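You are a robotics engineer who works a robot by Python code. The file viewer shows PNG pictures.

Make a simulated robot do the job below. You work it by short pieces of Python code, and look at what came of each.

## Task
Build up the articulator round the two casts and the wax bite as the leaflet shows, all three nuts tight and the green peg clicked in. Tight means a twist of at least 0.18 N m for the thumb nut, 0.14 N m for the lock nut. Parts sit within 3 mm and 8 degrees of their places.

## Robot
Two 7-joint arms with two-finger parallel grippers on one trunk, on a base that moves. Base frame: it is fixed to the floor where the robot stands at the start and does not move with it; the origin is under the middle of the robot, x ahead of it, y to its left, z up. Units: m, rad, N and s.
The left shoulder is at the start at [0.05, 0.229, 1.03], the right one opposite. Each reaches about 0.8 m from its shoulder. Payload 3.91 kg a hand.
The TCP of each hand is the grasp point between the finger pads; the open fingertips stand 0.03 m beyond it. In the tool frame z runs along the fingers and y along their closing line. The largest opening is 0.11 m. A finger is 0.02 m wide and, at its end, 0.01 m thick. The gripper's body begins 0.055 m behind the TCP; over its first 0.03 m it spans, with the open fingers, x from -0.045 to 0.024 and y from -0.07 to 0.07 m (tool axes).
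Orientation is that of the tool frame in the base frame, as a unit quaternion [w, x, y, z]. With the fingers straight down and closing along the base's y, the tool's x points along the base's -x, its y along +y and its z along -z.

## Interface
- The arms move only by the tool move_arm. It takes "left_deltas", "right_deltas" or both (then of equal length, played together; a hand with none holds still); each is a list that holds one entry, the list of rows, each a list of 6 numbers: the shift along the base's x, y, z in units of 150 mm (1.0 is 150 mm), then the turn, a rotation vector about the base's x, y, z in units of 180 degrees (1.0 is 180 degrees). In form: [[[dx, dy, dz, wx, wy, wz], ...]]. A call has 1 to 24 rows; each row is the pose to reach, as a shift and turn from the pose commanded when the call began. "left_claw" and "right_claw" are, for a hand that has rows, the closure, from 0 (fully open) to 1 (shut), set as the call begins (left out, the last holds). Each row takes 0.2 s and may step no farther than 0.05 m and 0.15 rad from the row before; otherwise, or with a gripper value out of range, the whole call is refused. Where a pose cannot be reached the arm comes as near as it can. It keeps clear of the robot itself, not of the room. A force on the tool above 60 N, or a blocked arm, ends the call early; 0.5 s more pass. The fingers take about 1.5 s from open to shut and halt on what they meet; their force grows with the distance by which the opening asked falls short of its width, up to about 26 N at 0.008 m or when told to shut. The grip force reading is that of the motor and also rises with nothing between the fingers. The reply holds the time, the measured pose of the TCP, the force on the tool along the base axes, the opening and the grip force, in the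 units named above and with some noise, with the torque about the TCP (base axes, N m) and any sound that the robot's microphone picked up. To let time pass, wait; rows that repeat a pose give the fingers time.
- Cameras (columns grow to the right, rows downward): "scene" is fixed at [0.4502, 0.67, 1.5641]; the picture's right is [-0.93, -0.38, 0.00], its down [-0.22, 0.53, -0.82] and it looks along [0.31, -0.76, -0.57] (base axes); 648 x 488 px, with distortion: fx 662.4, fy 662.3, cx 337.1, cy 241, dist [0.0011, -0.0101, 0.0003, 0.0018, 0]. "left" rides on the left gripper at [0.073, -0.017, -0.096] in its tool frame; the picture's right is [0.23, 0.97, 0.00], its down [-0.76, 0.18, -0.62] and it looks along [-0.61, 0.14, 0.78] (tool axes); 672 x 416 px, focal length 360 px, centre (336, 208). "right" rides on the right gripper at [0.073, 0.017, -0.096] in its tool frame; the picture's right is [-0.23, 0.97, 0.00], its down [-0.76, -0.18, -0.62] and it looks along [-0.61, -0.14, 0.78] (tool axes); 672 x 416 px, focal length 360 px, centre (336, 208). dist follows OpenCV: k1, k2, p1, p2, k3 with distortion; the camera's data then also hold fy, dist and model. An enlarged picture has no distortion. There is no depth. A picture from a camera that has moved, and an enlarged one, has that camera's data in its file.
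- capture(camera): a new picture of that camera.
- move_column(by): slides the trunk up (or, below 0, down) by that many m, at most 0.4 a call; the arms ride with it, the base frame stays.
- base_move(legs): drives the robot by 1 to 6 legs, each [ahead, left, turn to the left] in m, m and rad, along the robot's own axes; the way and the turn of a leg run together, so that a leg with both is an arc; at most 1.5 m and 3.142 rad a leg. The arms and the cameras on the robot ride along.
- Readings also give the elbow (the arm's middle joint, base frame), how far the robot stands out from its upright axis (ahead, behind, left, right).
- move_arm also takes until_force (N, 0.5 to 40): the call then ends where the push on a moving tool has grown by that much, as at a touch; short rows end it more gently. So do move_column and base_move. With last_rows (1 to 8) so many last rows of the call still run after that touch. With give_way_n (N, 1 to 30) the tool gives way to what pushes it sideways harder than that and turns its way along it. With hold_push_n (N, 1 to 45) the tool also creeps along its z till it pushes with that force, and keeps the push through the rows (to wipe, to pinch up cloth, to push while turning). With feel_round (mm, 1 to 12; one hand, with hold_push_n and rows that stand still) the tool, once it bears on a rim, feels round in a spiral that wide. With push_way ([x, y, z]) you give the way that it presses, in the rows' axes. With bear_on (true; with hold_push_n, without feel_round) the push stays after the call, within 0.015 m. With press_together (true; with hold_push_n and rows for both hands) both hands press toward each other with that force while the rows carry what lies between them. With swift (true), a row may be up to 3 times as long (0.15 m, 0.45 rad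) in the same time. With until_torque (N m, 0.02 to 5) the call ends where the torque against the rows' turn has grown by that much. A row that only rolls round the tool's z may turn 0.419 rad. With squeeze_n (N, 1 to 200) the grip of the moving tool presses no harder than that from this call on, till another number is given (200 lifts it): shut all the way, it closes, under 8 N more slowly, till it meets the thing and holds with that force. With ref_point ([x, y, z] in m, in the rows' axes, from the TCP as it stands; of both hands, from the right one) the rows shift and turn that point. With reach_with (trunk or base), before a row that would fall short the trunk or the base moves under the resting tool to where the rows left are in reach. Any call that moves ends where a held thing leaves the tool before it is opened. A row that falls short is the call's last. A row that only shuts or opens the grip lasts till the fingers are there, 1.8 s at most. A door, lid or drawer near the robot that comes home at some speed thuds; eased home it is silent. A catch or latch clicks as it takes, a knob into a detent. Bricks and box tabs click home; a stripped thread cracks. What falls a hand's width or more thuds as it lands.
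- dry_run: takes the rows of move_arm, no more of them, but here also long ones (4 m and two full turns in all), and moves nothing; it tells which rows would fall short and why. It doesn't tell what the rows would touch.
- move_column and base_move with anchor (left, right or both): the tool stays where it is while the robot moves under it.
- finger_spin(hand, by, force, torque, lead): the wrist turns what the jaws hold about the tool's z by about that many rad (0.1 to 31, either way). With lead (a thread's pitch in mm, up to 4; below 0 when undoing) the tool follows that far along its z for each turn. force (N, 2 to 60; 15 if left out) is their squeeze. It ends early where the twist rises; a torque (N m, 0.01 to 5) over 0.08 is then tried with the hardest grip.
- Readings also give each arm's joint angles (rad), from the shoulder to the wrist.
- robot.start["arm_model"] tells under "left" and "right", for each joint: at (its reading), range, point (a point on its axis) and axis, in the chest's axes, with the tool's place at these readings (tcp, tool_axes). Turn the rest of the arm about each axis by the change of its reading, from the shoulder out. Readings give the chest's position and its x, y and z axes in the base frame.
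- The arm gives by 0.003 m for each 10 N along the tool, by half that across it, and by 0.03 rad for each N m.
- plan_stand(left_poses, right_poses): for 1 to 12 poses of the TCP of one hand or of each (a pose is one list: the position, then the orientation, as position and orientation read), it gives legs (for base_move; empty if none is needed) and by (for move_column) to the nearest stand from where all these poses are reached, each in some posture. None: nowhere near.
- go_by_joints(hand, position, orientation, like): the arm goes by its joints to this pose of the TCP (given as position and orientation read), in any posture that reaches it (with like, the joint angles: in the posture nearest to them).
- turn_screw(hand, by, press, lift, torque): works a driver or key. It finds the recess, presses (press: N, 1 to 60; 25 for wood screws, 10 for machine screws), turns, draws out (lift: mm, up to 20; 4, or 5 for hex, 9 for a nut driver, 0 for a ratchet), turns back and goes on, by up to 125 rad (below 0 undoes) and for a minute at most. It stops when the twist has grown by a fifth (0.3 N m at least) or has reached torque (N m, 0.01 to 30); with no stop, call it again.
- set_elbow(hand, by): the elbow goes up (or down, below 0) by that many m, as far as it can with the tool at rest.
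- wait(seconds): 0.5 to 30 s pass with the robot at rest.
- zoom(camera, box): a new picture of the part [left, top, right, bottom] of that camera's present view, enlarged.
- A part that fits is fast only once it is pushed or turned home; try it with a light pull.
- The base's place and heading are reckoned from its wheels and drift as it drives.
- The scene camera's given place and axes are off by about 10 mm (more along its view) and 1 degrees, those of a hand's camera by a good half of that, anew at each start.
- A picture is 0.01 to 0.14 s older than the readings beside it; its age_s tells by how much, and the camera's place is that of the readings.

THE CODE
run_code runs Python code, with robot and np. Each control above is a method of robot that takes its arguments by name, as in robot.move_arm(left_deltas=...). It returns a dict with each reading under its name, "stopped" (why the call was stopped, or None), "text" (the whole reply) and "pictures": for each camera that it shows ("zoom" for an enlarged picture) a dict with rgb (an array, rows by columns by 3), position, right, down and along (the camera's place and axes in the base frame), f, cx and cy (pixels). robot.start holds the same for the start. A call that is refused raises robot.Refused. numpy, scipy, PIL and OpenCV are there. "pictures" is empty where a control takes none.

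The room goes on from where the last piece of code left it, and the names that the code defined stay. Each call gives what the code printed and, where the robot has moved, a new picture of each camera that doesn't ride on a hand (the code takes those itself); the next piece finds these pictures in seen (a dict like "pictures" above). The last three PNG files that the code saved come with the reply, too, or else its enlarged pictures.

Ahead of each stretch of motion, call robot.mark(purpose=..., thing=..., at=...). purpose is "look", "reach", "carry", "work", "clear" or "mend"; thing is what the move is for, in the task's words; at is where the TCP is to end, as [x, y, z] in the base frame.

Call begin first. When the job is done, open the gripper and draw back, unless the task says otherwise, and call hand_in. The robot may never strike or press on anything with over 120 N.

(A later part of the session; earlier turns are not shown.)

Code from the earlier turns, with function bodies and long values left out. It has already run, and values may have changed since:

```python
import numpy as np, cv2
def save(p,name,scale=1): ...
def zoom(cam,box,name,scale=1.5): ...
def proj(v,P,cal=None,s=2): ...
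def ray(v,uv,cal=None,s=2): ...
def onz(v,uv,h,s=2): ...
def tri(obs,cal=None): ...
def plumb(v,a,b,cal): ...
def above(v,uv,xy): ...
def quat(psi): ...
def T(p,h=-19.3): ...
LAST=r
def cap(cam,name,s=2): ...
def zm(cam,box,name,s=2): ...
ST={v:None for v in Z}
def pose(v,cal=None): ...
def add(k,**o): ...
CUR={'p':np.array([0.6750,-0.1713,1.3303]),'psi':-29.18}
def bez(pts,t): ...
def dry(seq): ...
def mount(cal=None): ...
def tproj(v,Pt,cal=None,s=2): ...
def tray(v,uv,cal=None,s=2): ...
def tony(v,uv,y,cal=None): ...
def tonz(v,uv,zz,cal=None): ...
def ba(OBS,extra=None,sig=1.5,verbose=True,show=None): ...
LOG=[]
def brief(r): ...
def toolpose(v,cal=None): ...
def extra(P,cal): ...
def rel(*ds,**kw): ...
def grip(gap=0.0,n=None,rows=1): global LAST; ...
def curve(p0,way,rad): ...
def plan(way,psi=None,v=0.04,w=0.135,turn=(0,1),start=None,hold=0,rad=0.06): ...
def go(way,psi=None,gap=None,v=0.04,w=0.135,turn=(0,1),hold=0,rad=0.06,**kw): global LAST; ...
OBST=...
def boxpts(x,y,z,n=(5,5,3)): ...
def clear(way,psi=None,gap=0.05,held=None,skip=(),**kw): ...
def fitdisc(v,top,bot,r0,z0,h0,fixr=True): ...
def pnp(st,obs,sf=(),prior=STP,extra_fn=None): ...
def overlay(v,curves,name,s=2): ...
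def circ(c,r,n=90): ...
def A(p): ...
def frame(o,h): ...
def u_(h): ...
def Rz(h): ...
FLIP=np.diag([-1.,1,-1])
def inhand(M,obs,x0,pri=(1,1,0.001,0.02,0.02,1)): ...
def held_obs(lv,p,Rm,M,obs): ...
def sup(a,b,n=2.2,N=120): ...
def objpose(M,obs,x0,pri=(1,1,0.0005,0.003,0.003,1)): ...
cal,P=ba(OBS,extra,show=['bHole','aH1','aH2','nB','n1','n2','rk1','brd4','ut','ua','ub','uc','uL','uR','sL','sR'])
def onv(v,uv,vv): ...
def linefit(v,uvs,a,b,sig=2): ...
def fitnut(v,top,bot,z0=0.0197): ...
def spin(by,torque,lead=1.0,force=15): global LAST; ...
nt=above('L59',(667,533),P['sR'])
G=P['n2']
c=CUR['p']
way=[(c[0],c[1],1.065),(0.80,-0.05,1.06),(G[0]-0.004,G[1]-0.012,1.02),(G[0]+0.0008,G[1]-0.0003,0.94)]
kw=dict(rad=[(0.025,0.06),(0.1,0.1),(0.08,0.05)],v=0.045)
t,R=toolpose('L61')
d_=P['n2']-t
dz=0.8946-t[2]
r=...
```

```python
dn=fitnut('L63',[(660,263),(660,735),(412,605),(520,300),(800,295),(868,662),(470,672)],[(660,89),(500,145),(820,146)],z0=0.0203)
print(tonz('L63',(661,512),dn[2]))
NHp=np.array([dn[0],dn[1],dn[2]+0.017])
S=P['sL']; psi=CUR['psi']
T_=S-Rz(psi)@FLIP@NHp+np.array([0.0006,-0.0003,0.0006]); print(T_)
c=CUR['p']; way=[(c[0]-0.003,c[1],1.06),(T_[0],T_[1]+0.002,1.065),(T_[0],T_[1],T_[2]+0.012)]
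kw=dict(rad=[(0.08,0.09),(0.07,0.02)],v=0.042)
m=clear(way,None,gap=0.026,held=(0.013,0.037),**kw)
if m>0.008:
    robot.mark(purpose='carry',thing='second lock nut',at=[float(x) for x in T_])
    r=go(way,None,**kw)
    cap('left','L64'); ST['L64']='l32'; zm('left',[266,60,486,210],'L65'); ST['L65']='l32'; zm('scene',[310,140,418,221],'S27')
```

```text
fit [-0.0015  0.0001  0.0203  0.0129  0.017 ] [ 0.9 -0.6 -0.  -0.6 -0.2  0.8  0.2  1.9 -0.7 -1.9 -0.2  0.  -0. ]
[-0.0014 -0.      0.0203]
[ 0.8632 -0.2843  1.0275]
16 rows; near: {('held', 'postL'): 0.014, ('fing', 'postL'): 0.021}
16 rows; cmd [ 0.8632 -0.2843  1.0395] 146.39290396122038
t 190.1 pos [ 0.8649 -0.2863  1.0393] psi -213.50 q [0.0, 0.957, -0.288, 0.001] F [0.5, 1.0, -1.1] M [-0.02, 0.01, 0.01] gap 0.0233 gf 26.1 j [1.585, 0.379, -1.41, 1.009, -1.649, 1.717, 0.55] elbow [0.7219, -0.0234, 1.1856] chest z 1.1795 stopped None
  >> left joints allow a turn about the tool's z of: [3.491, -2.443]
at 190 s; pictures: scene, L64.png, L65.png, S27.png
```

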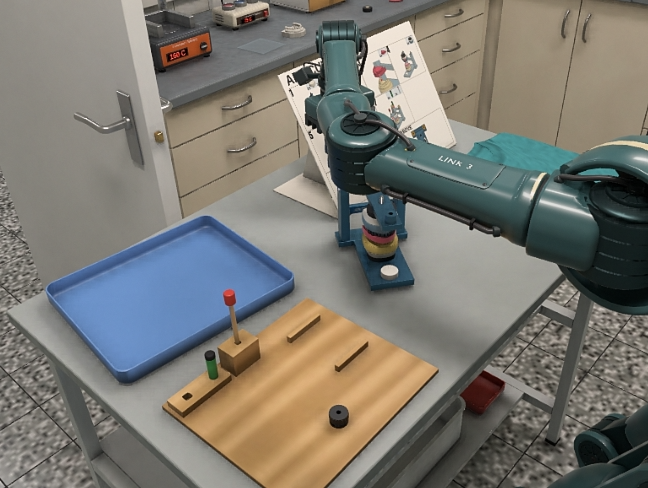

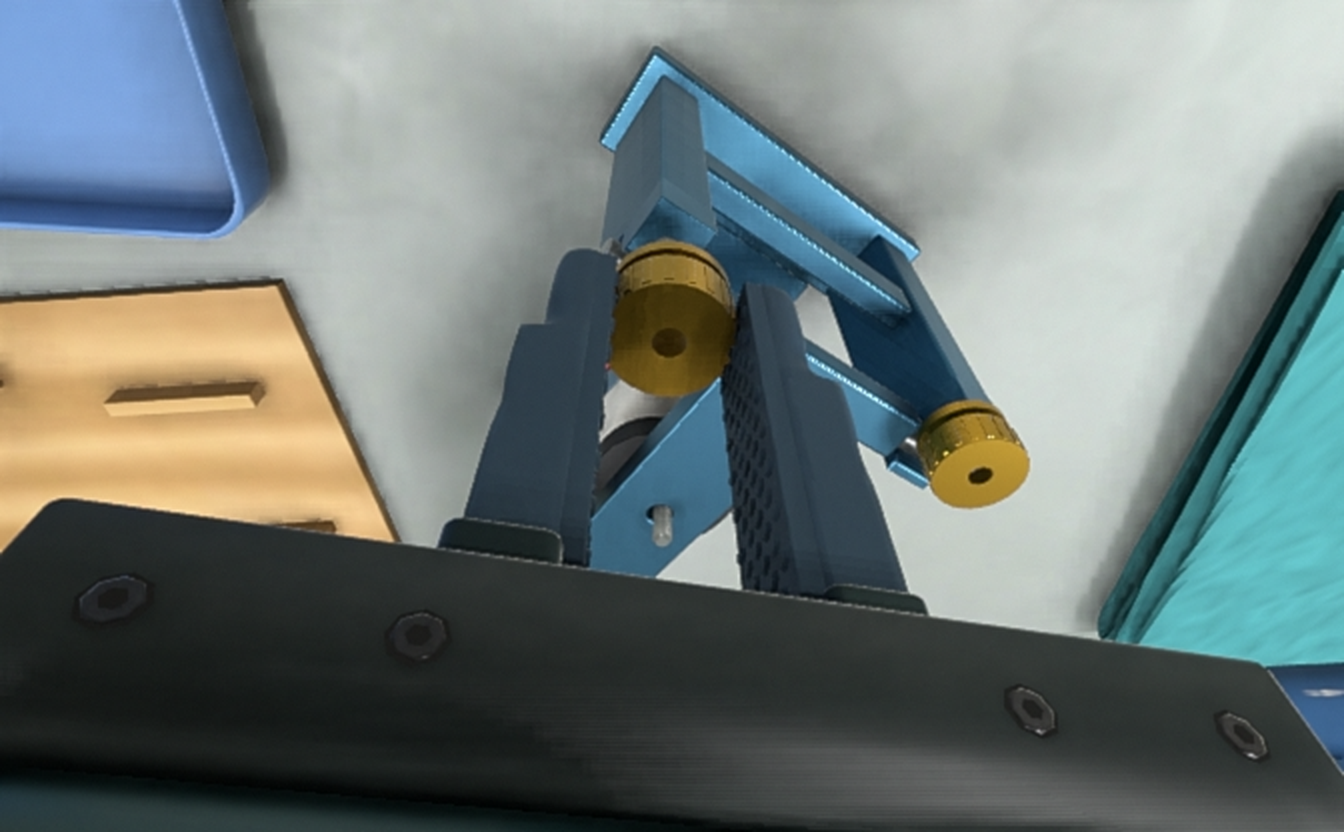

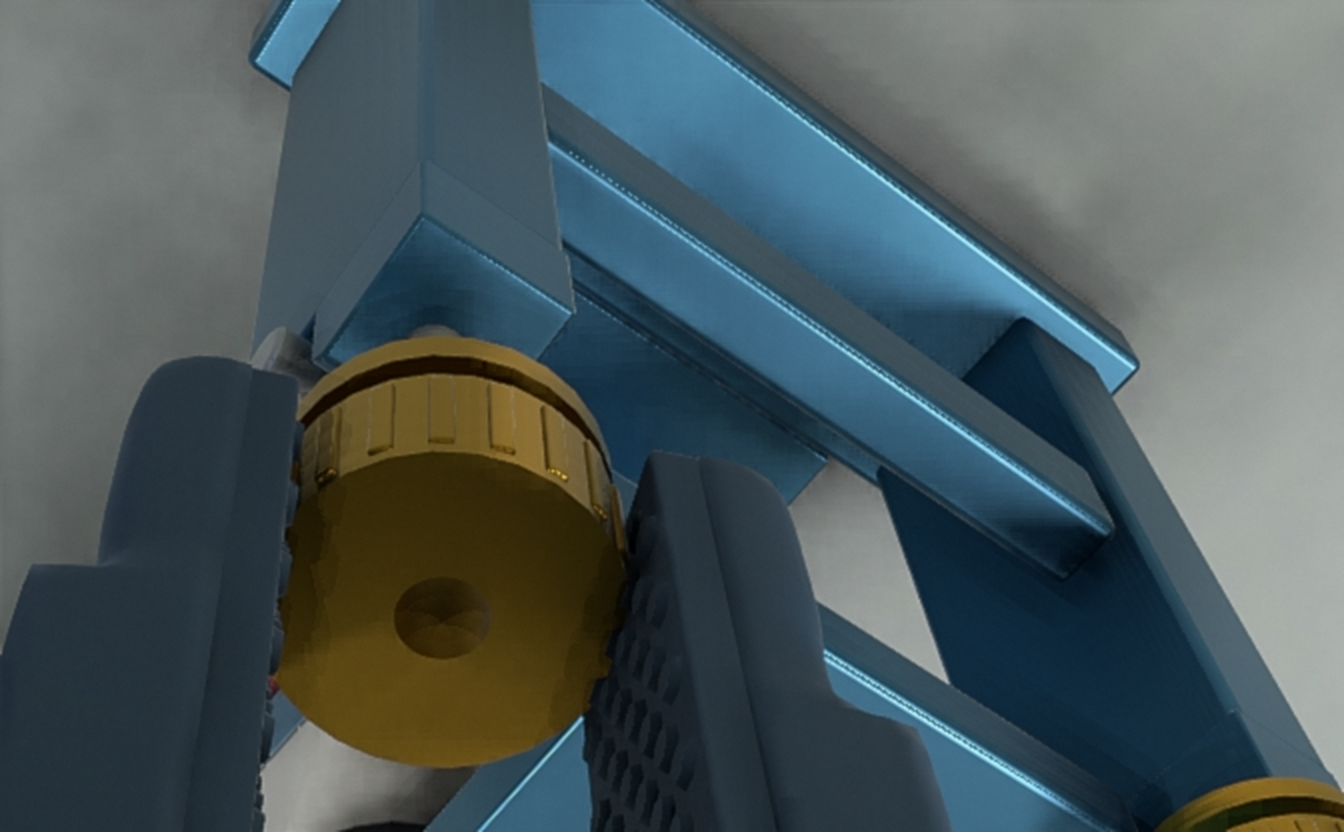

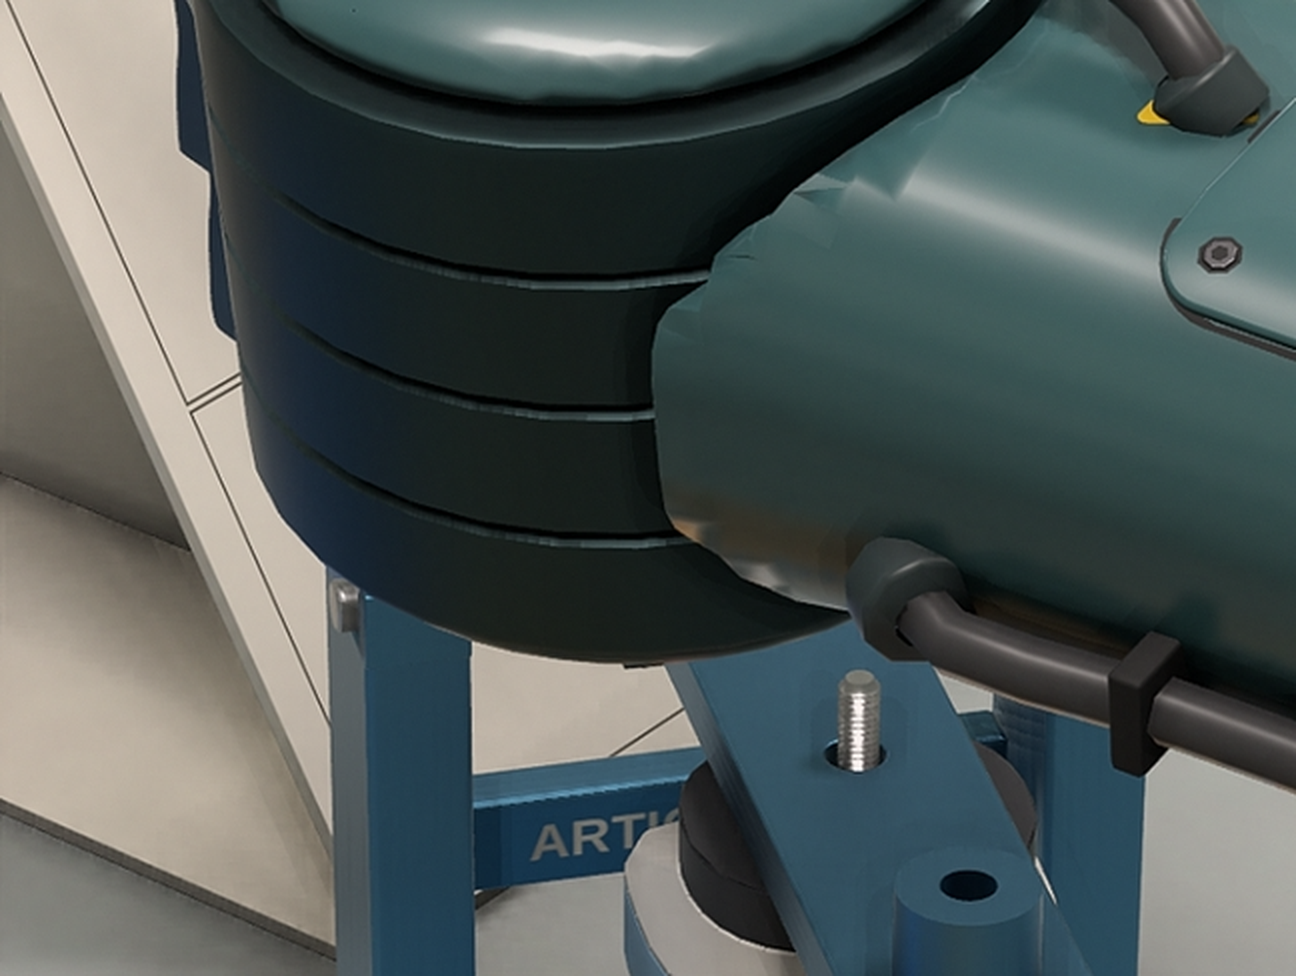

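```python
P['N1']=np.array([0.7757,-0.3425,0.9938])
pnp('l32',[('L64','N1',(981,476)),('L64','UT',(662,539)),('L64','brd2',(278,287)),('L65','pLo',(423,214)),('L65','pLi',(574,312)),('L65','bCL',(250,60)),('L65','bJR',(828,458))])
t,R=toolpose('L64'); C=t+R@NHp; print('tool',t,R[:,2],'nut',C,'to stud',P['sL']-C,'cmd',CUR['p'],'read',LAST['left_position'])
sb=P['sL'].copy(); sb[2]=P['pLo'][2]
overlay('L65',[(circ(sb,.003,30),'red'),(circ(C,.013),'cyan'),(circ(C+[0,0,.017],.013),'cyan')],'o.png')
for r in LOG:
    pass
```

```text
l32 [ 0.0005 -0.      0.001   0.0014  0.0022 -0.0013] res [ 0.1 -1.4 -1.   3.  -0.6 -0.5  0.  -2.2  0.3  0.8  1.2  0.9 -1.   0.8]
tool [ 0.863  -0.285   1.0398] [-0.0009 -0.     -1.    ] nut [ 0.8617 -0.2842  1.0025] to stud [-0.0004  0.001  -0.0129] cmd [ 0.8632 -0.2843  1.0395] read [0.8649, -0.2863, 1.0393]
at 190 s; pictures: o.png
```

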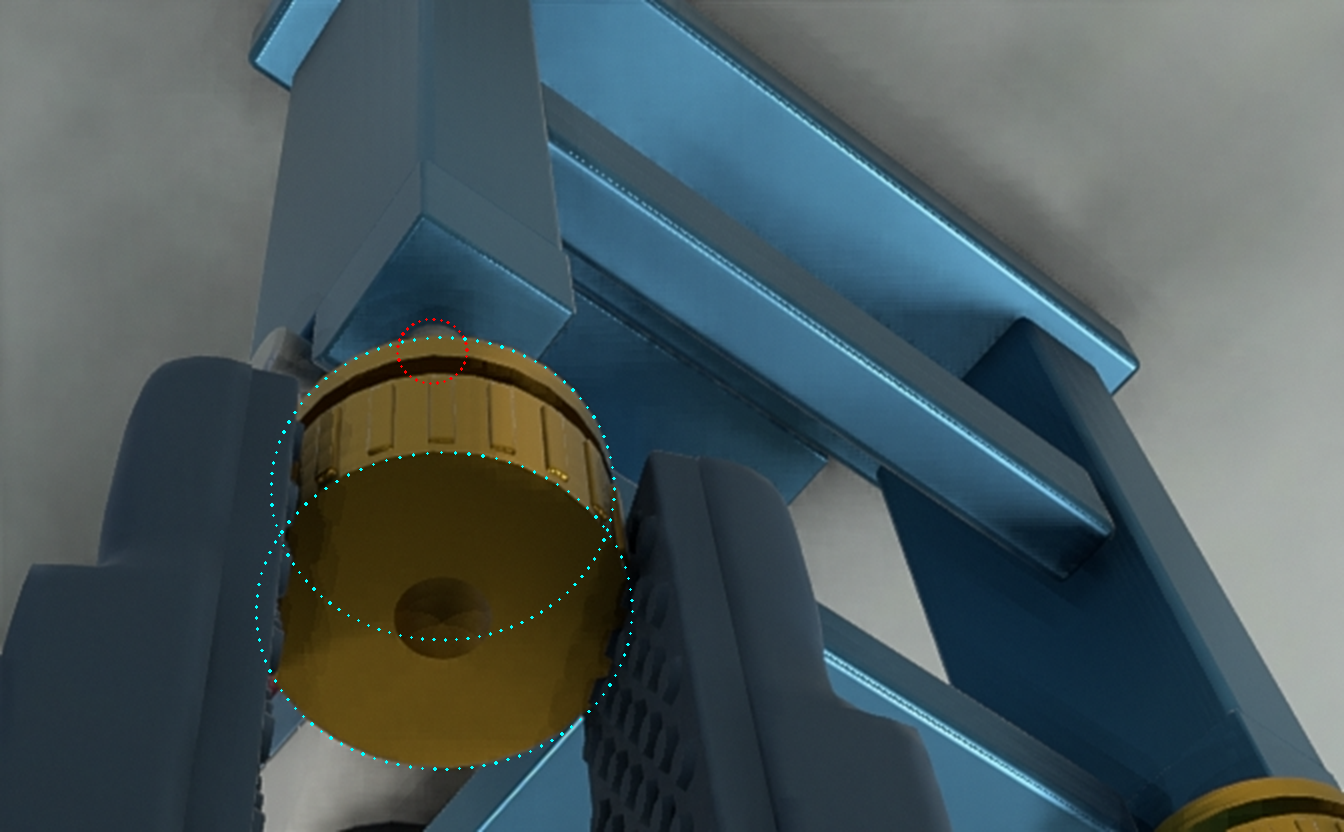

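```python
zA=LAST['left_position'][2]
r=rel((0.0,0.0003,-0.005),(0.0,0.0003,-0.025),v=0.003,rad=0.002,until_force=4)
print('sank',zA-r['left_position'][2])
cap('left','L66'); ST['L66']='l33'; zm('left',[266,60,486,210],'L67'); ST['L67']='l33'
```

```text
10 rows; cmd [ 0.8632 -0.284   1.0145] 146.39290396122038
t 192.8 pos [ 0.8641 -0.2857  1.0182] psi -213.61 q [0.0, 0.957, -0.289, 0.001] F [0.6, -0.6, -0.1] M [0.05, -0.04, -0.02] gap 0.0233 gf 25.7 j [1.55, 0.387, -1.422, 1.025, -1.662, 1.682, 0.555] elbow [0.7199, -0.0244, 1.1789] chest z 1.1794 stopped stopped in row 10 (left hand): the force on the tool changed by as much as was asked; the commanded pose now lies on the row's line, as far along as the tool got
  >> left joints allow a turn about the tool's z of: [3.491, -2.443]
  >> stopped in row 10 (left hand): the force on the tool changed by as much as was asked; the commanded pose now lies on the row's line, as far along as the tool got
sank 0.021099999999999897
at 193 s; pictures: scene, L66.png, L67.png
```

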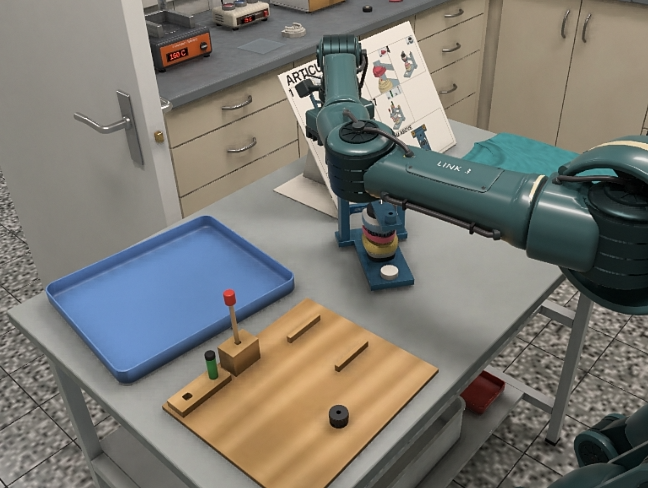

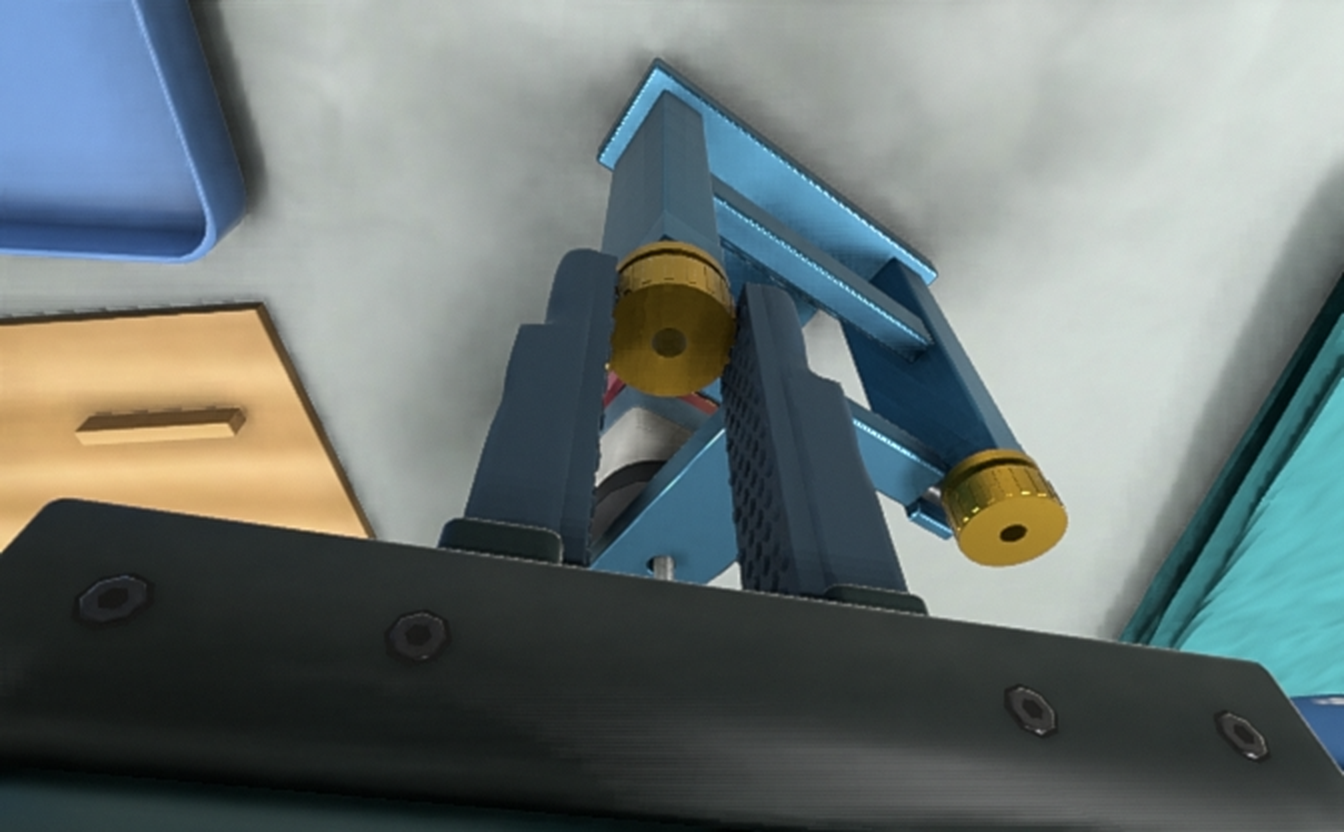

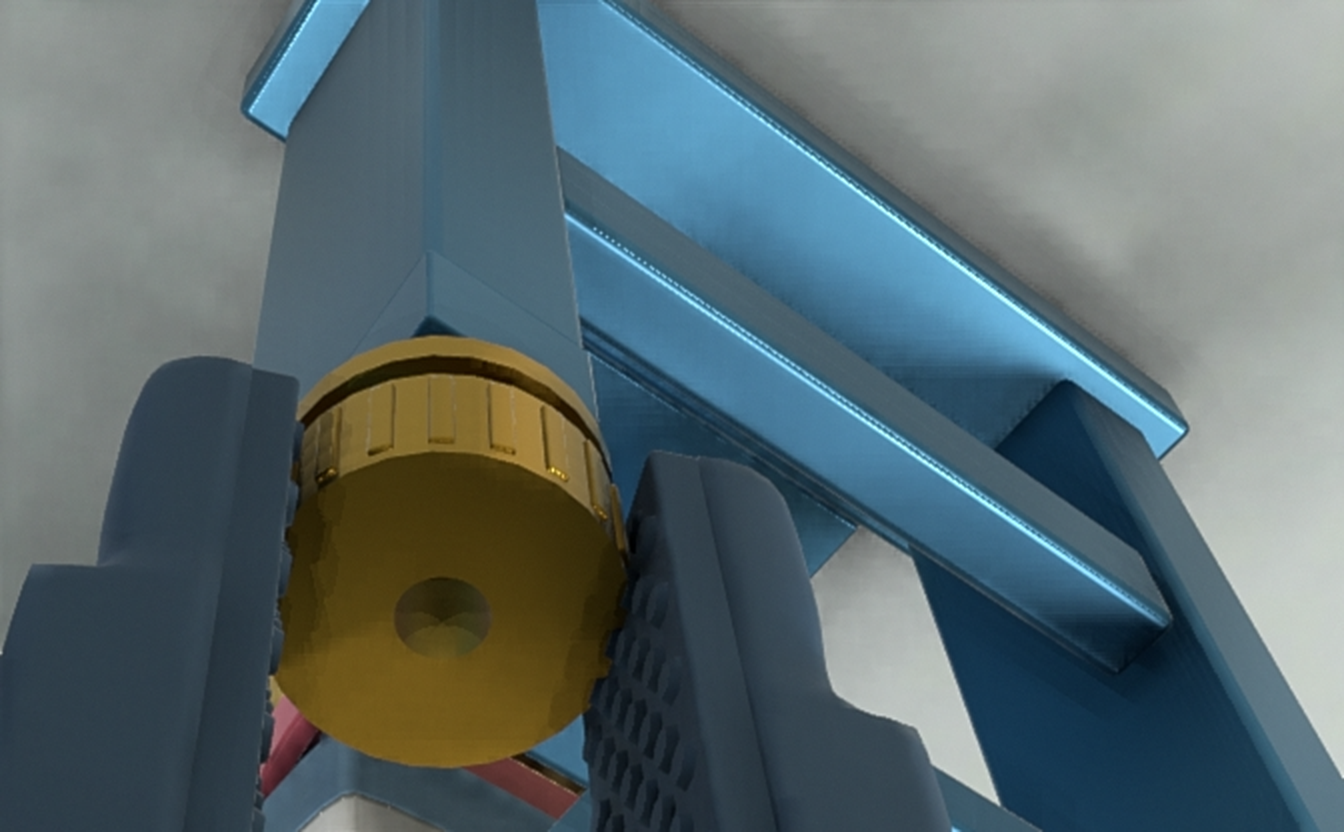

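```python
robot.mark(purpose='work',thing='second lock nut',at=[0.863,-0.284,1.013])
r=spin(31,0.22,lead=1.1)
cap('left','L68'); ST['L68']='l34'; zm('left',[266,100,406,210],'L69'); ST['L69']='l34'
```

```text
t 260.6 pos [ 0.8628 -0.283   1.0156] psi -33.94 q [-0.005, 0.292, 0.957, -0.002] F [-0.2, -0.4, -0.3] M [0.0, -0.01, -0.01] gap 0.0378 gf 0.0 j [1.564, 0.396, -1.463, 1.031, -1.618, 1.66, -2.592] elbow [0.7205, -0.0206, 1.1828] chest z 1.1795 stopped None
  >> fingers rolled: 21.991
  >> strokes: 8
at 261 s; pictures: scene, L68.png, L69.png
```

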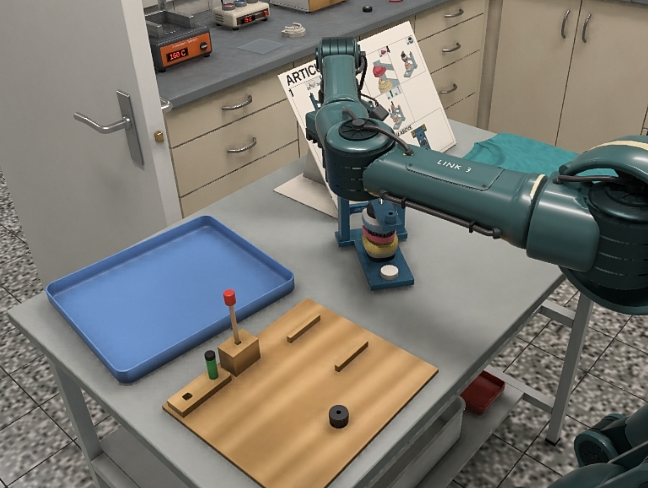

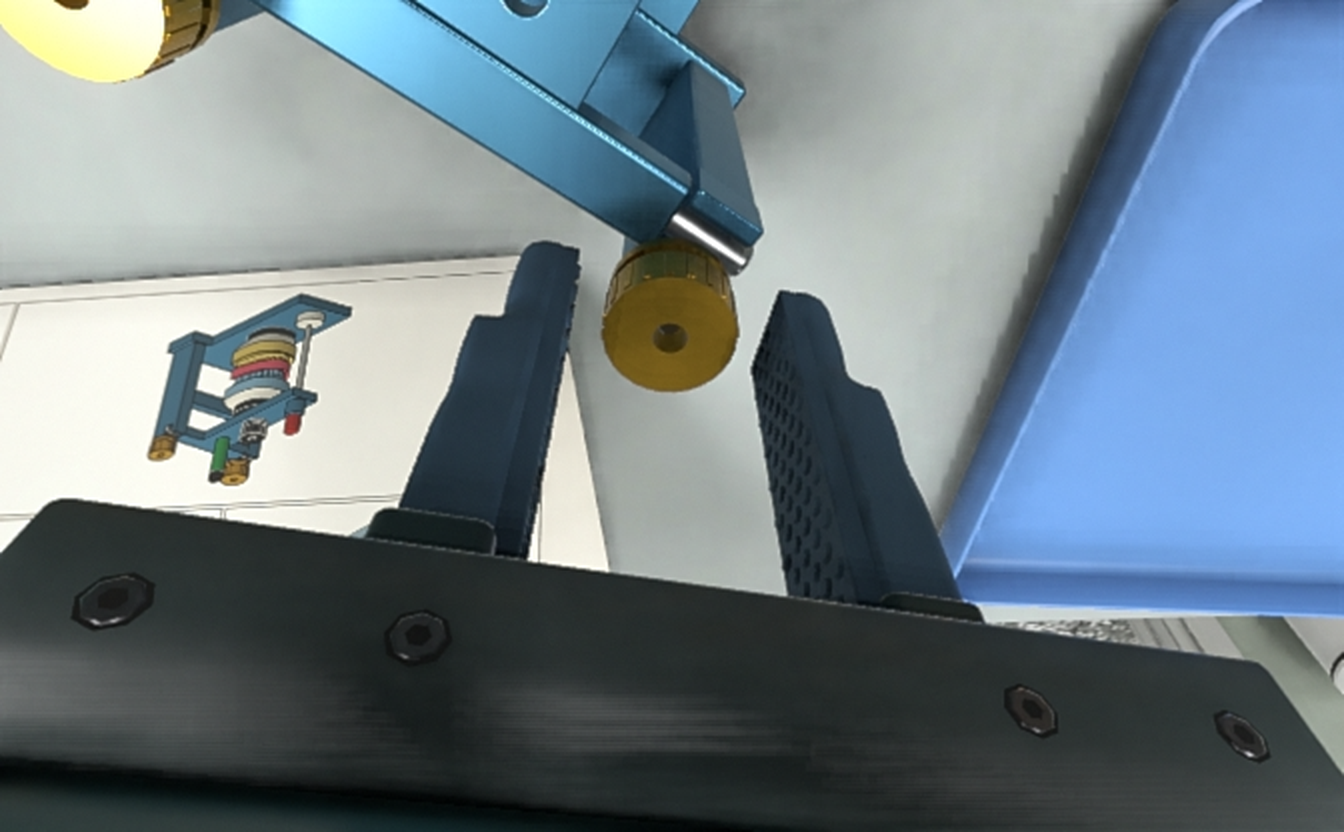

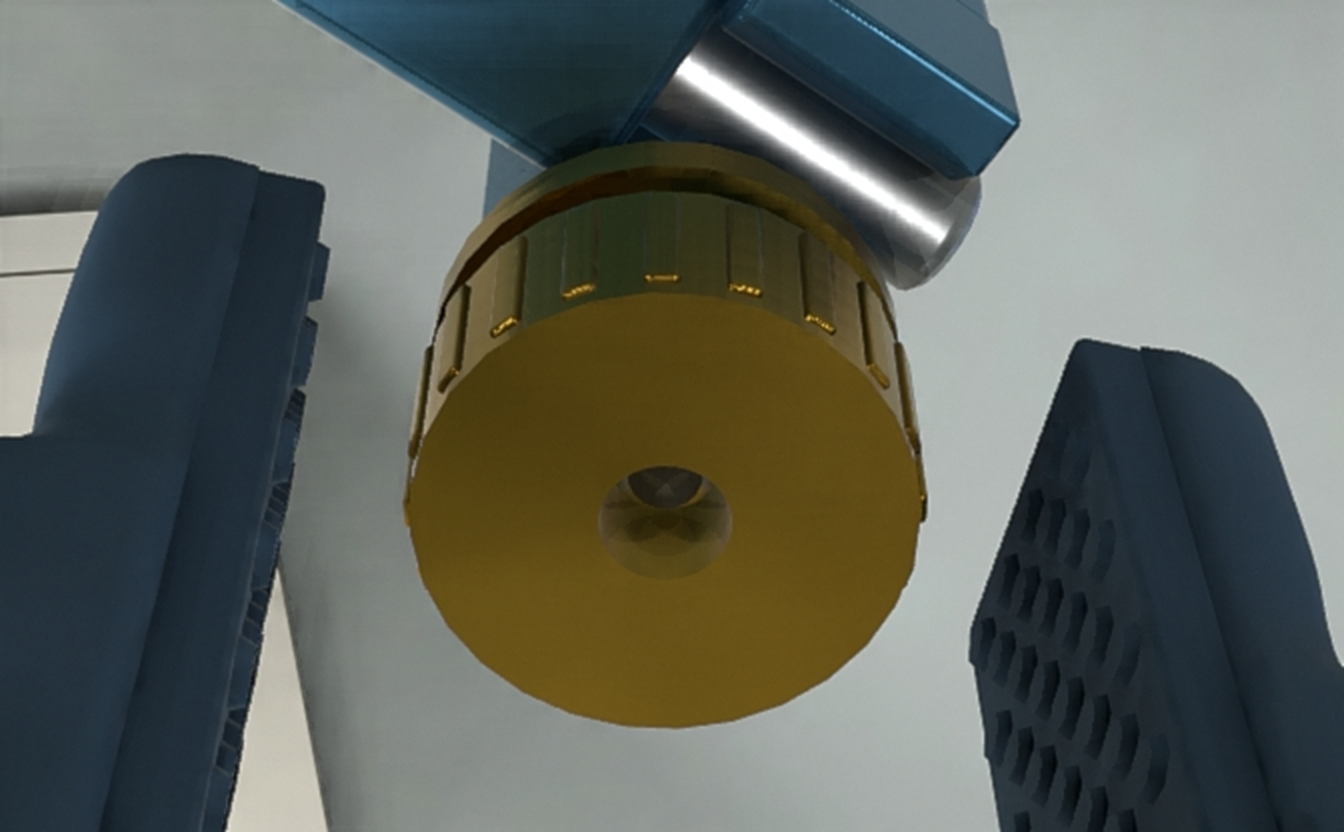

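```python
def spin(by,torque,lead=1.0,force=15):
    global LAST
    j0=LAST['left_joint angles'][6]
    r=robot.finger_spin(hand='left',by=by,force=force,torque=torque,lead=lead); LAST=r; LOG.append(r); brief(r)
    guess=CUR['psi']+np.degrees(r['left_joint angles'][6]-j0)
    q=r['left_orientation']; ps=np.degrees(2*np.arctan2(-q[1],q[2])); ps=guess+(ps-guess+180)%360-180
    CUR['psi']=ps; CUR['p']=np.array(r['left_position']); print(CUR); return r
CUR['psi']=-33.94
r=spin(10,0.22,lead=1.1)
cap('left','L70'); ST['L70']='l35'; zm('left',[266,100,406,210],'L71'); ST['L71']='l35'
```

```text
t 284.5 pos [ 0.863  -0.283   1.0143] psi 9.52 q [-0.004, -0.083, 0.997, 0.001] F [-0.1, -0.3, -0.3] M [0.02, -0.03, -0.01] gap 0.0375 gf 0.1 j [1.56, 0.391, -1.456, 1.023, -1.63, 1.665, -1.834] elbow [0.7218, -0.0216, 1.1804] chest z 1.1795 stopped the twist at the wrist rose to the torque asked for
  >> fingers rolled: 2.583
  >> strokes: 3
  >> stopped: the twist at the wrist rose to the torque asked for
{'p': array([ 0.863 , -0.283 ,  1.0143]), 'psi': np.float64(9.51777134038295)}
at 285 s; pictures: scene, L70.png, L71.png
```

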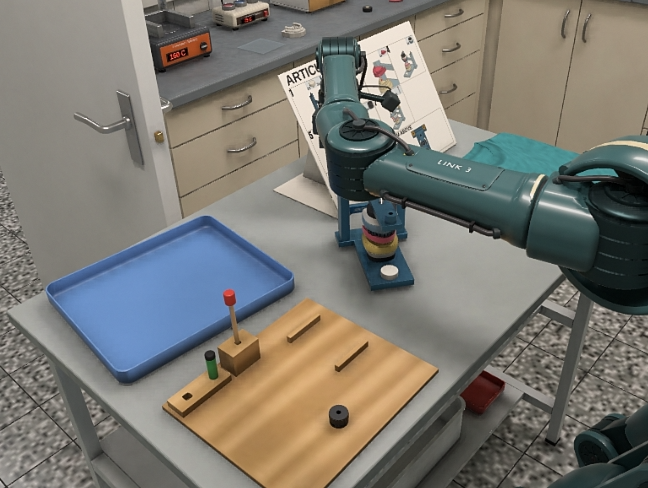

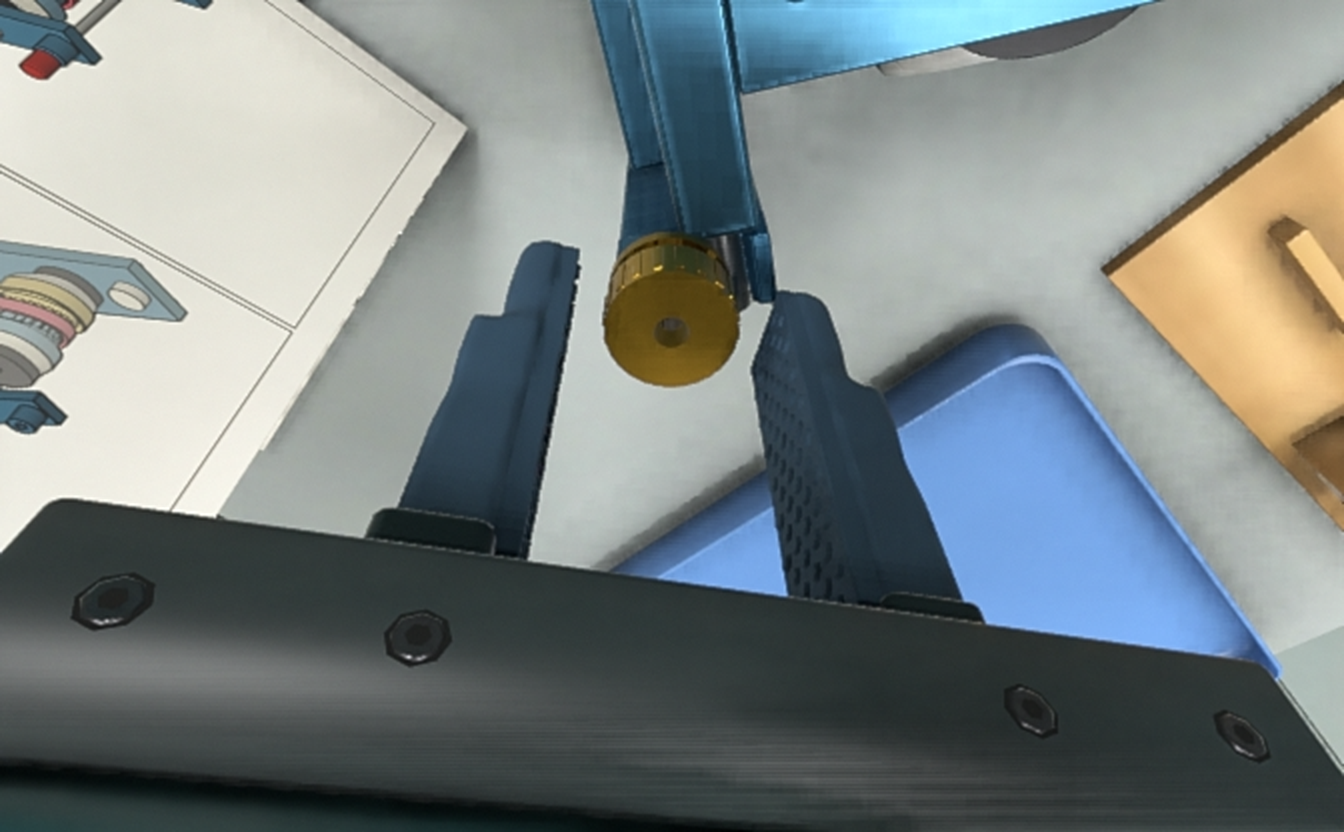

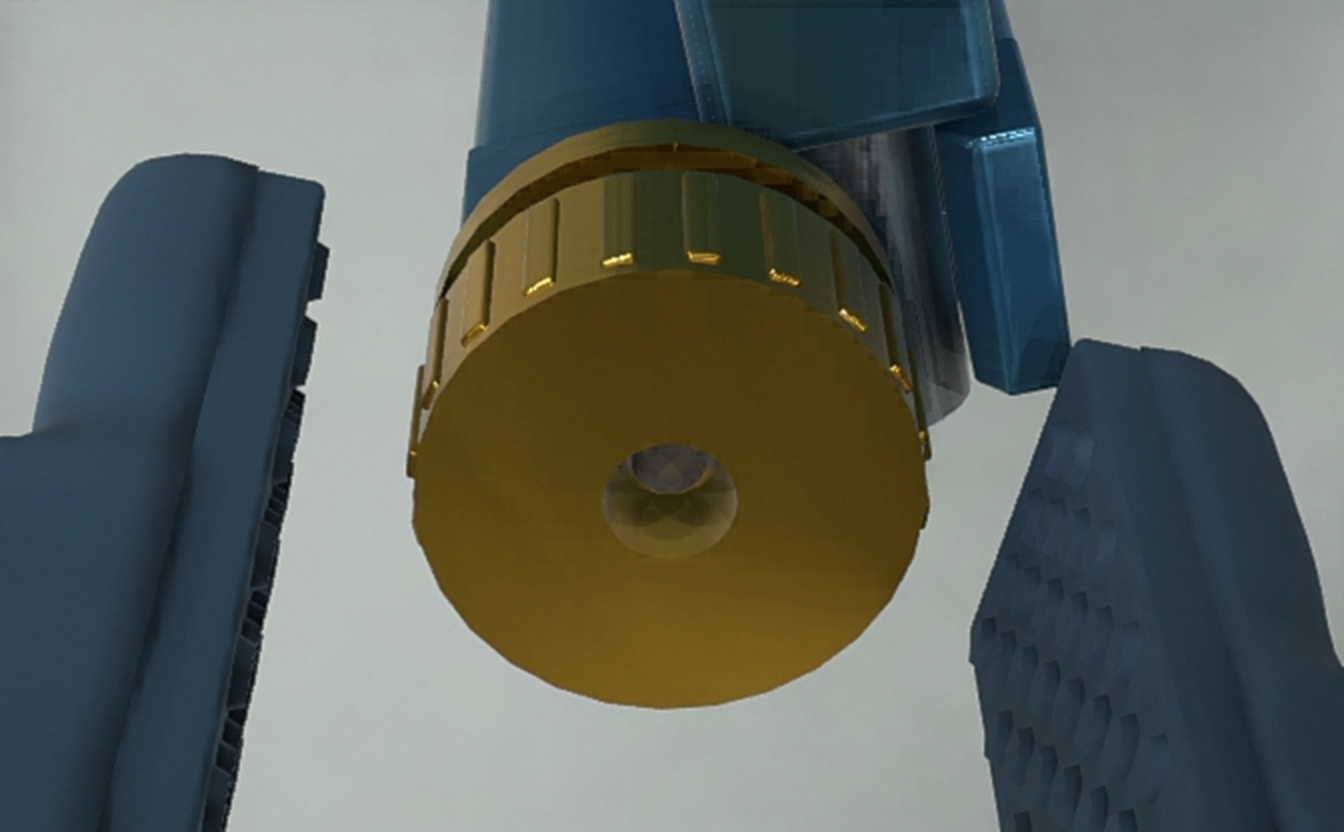

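```python
OBST['postL']=(0.861,-0.2825,.016,.994)
G=P['nB']; c=CUR['p']
way=[(c[0],c[1],1.07),(0.77,-0.06,1.06),(G[0]+0.004,G[1]-0.012,1.0),(G[0]+0.0012,G[1]-0.0004,0.94)]
kw=dict(rad=[(0.028,0.06),(0.1,0.1),(0.08,0.04)],v=0.042,turn=(0.06,0.92),w=0.142)
m=clear(way,124.5,gap=0.044,skip=('postL',),**kw)
if m>0.008:
    robot.mark(purpose='reach',thing='thumb nut',at=[G[0],G[1],0.894])
    go(way,124.5,gap=0.044,**kw)
    cap('left','L72'); ST['L72']='l36'; zm('left',[266,60,406,150],'L73'); ST['L73']='l36'; zm('scene',[322,160,430,241],'S28')
```

```text
17 rows; near: {}
17 rows; cmd [0.7012 0.1175 0.94  ] 124.5
t 288.3 pos [0.7014 0.1177 0.9414] psi -235.44 q [0.002, 0.885, -0.465, 0.002] F [0.7, 0.1, -0.1] M [0.04, 0.03, -0.01] gap 0.0436 gf 0.1 j [1.37, 1.868, -1.595, 2.243, -1.656, 1.361, -0.077] elbow [0.5018, 0.3321, 1.1922] chest z 1.1795 stopped None
  >> left joints allow a turn about the tool's z of: [2.793, -2.967]
at 288 s; pictures: scene, L72.png, L73.png, S28.png
```

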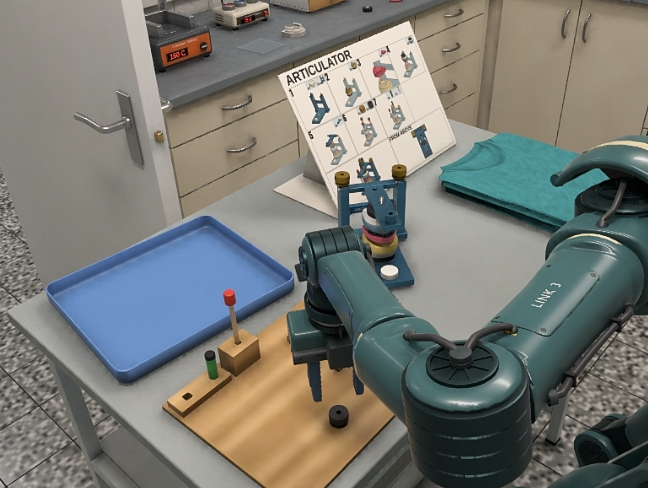

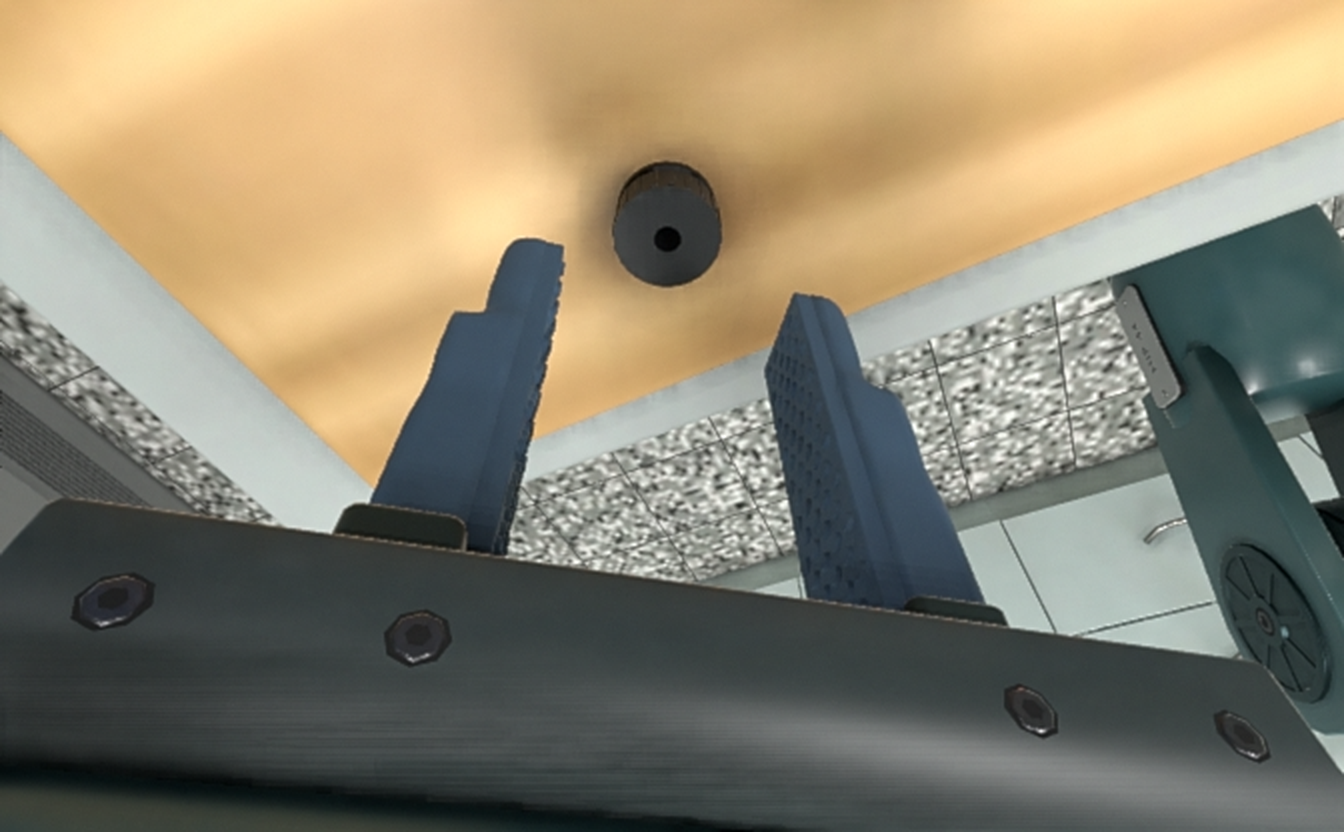

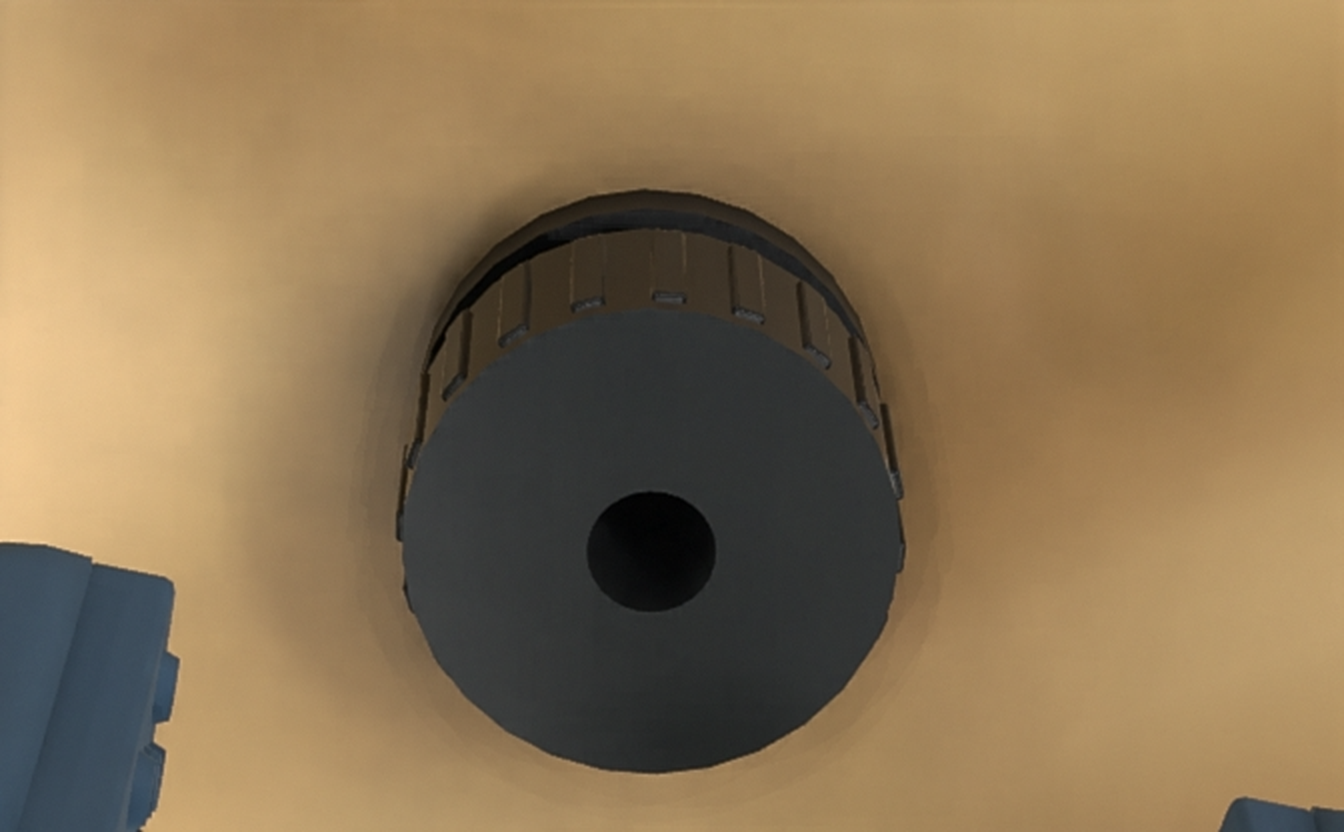

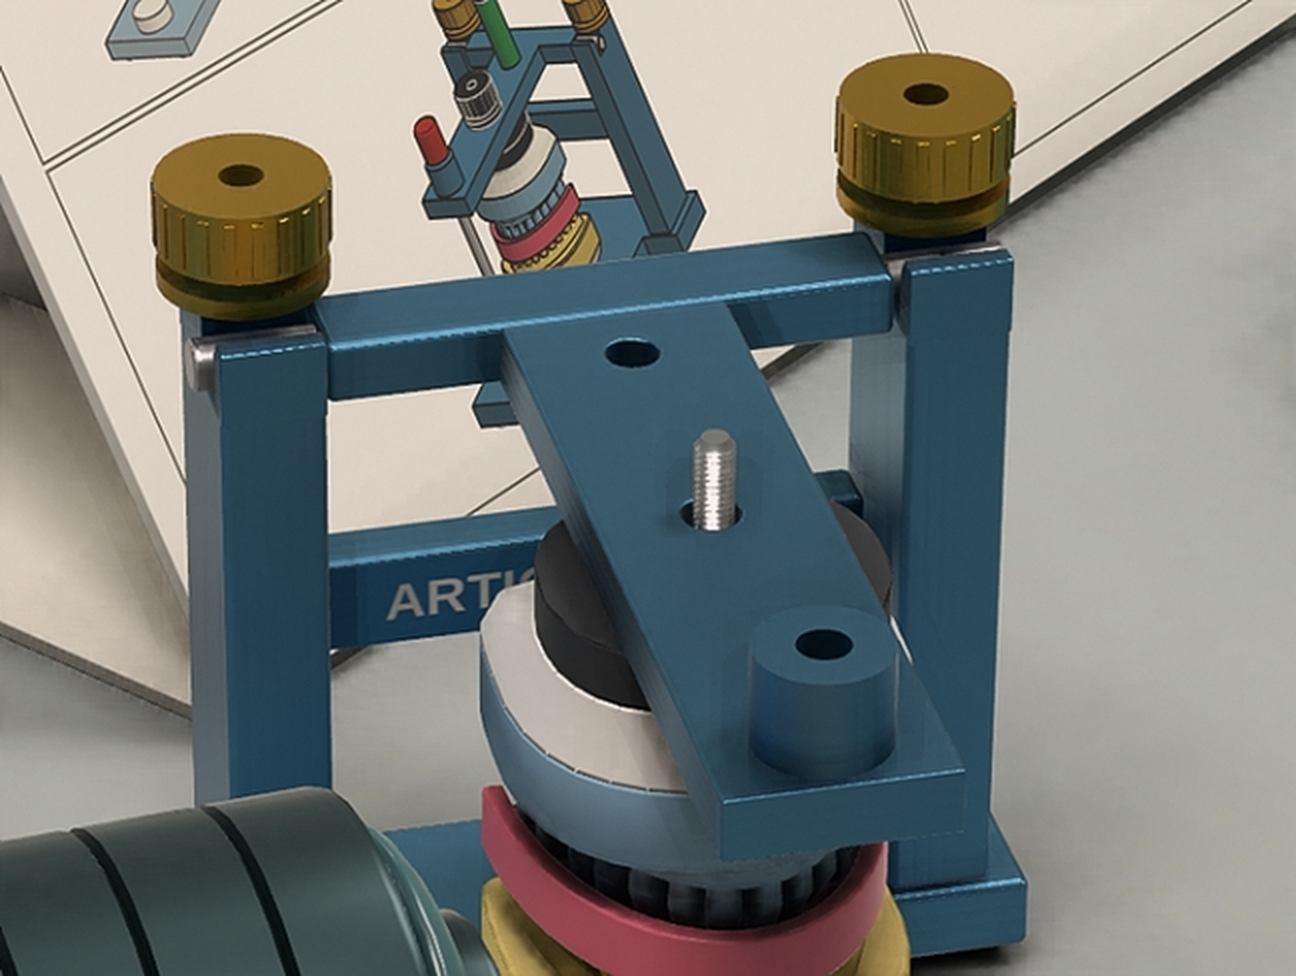

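```python
P['N2']=above('S28',(240,175),P['sL']); print('nut2 top',P['N2'])
dn=fitnut('L73',[(402,545),(901,548),(652,309),(650,773)],[(650,189)],z0=0.066)
t,R=toolpose('L73'); d_=R@dn[:3]; print('tool',t,R[:,2],'nut-tool',d_)
dxy=d_[:2]*0.7+0.0006*u_(124.5)[:2]; dz=d_[2]+0.0195; print(dxy,dz)
r=rel((dxy[0],dxy[1],-0.012),(dxy[0],dxy[1],dz),v=0.02,rad=0.005)
if not r['stopped'] and abs(r['left_wrist_force'][2])<4: r=grip(0,200)
cap('left','L74'); ST['L74']='l37'; zm('left',[266,110,406,210],'L75'); ST['L75']='l37'
```

```text
nut2 top [ 0.8613 -0.2833  0.9941]
fit [-0.0014 -0.0002  0.0659  0.013   0.0169] [ 0.3  0.3 -0.2 -0.2 -0.   0.3 -0.1 -0.1]
tool [0.6998 0.1174 0.9409] [ 0.001  -0.0064 -1.    ] nut-tool [-0.0006  0.0009 -0.0659]
[-0.0008  0.0011] -0.04640414194546397
4 rows; cmd [0.7004 0.1186 0.8936] 124.5
t 289.5 pos [0.7018 0.1182 0.894 ] psi -235.54 q [0.002, 0.885, -0.466, 0.002] F [0.1, -0.4, 0.0] M [0.01, 0.0, 0.04] gap 0.0436 gf 0.2 j [1.288, 1.82, -1.698, 2.201, -1.754, 1.204, -0.051] elbow [0.5164, 0.3304, 1.1944] chest z 1.1795 stopped None
  >> left joints allow a turn about the tool's z of: [2.967, -2.967]
t 290.3 pos [0.7017 0.1181 0.8939] psi -235.54 q [0.002, 0.885, -0.466, 0.002] F [-0.3, -0.9, 0.4] M [0.04, 0.01, 0.01] gap 0.0234 gf 25.9 j [1.288, 1.82, -1.698, 2.201, -1.754, 1.204, -0.051] elbow [0.5164, 0.3304, 1.1944] chest z 1.1795 stopped None
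  >> left joints allow a turn about the tool's z of: [2.967, -2.967]
at 290 s; pictures: scene, L74.png, L75.png
```

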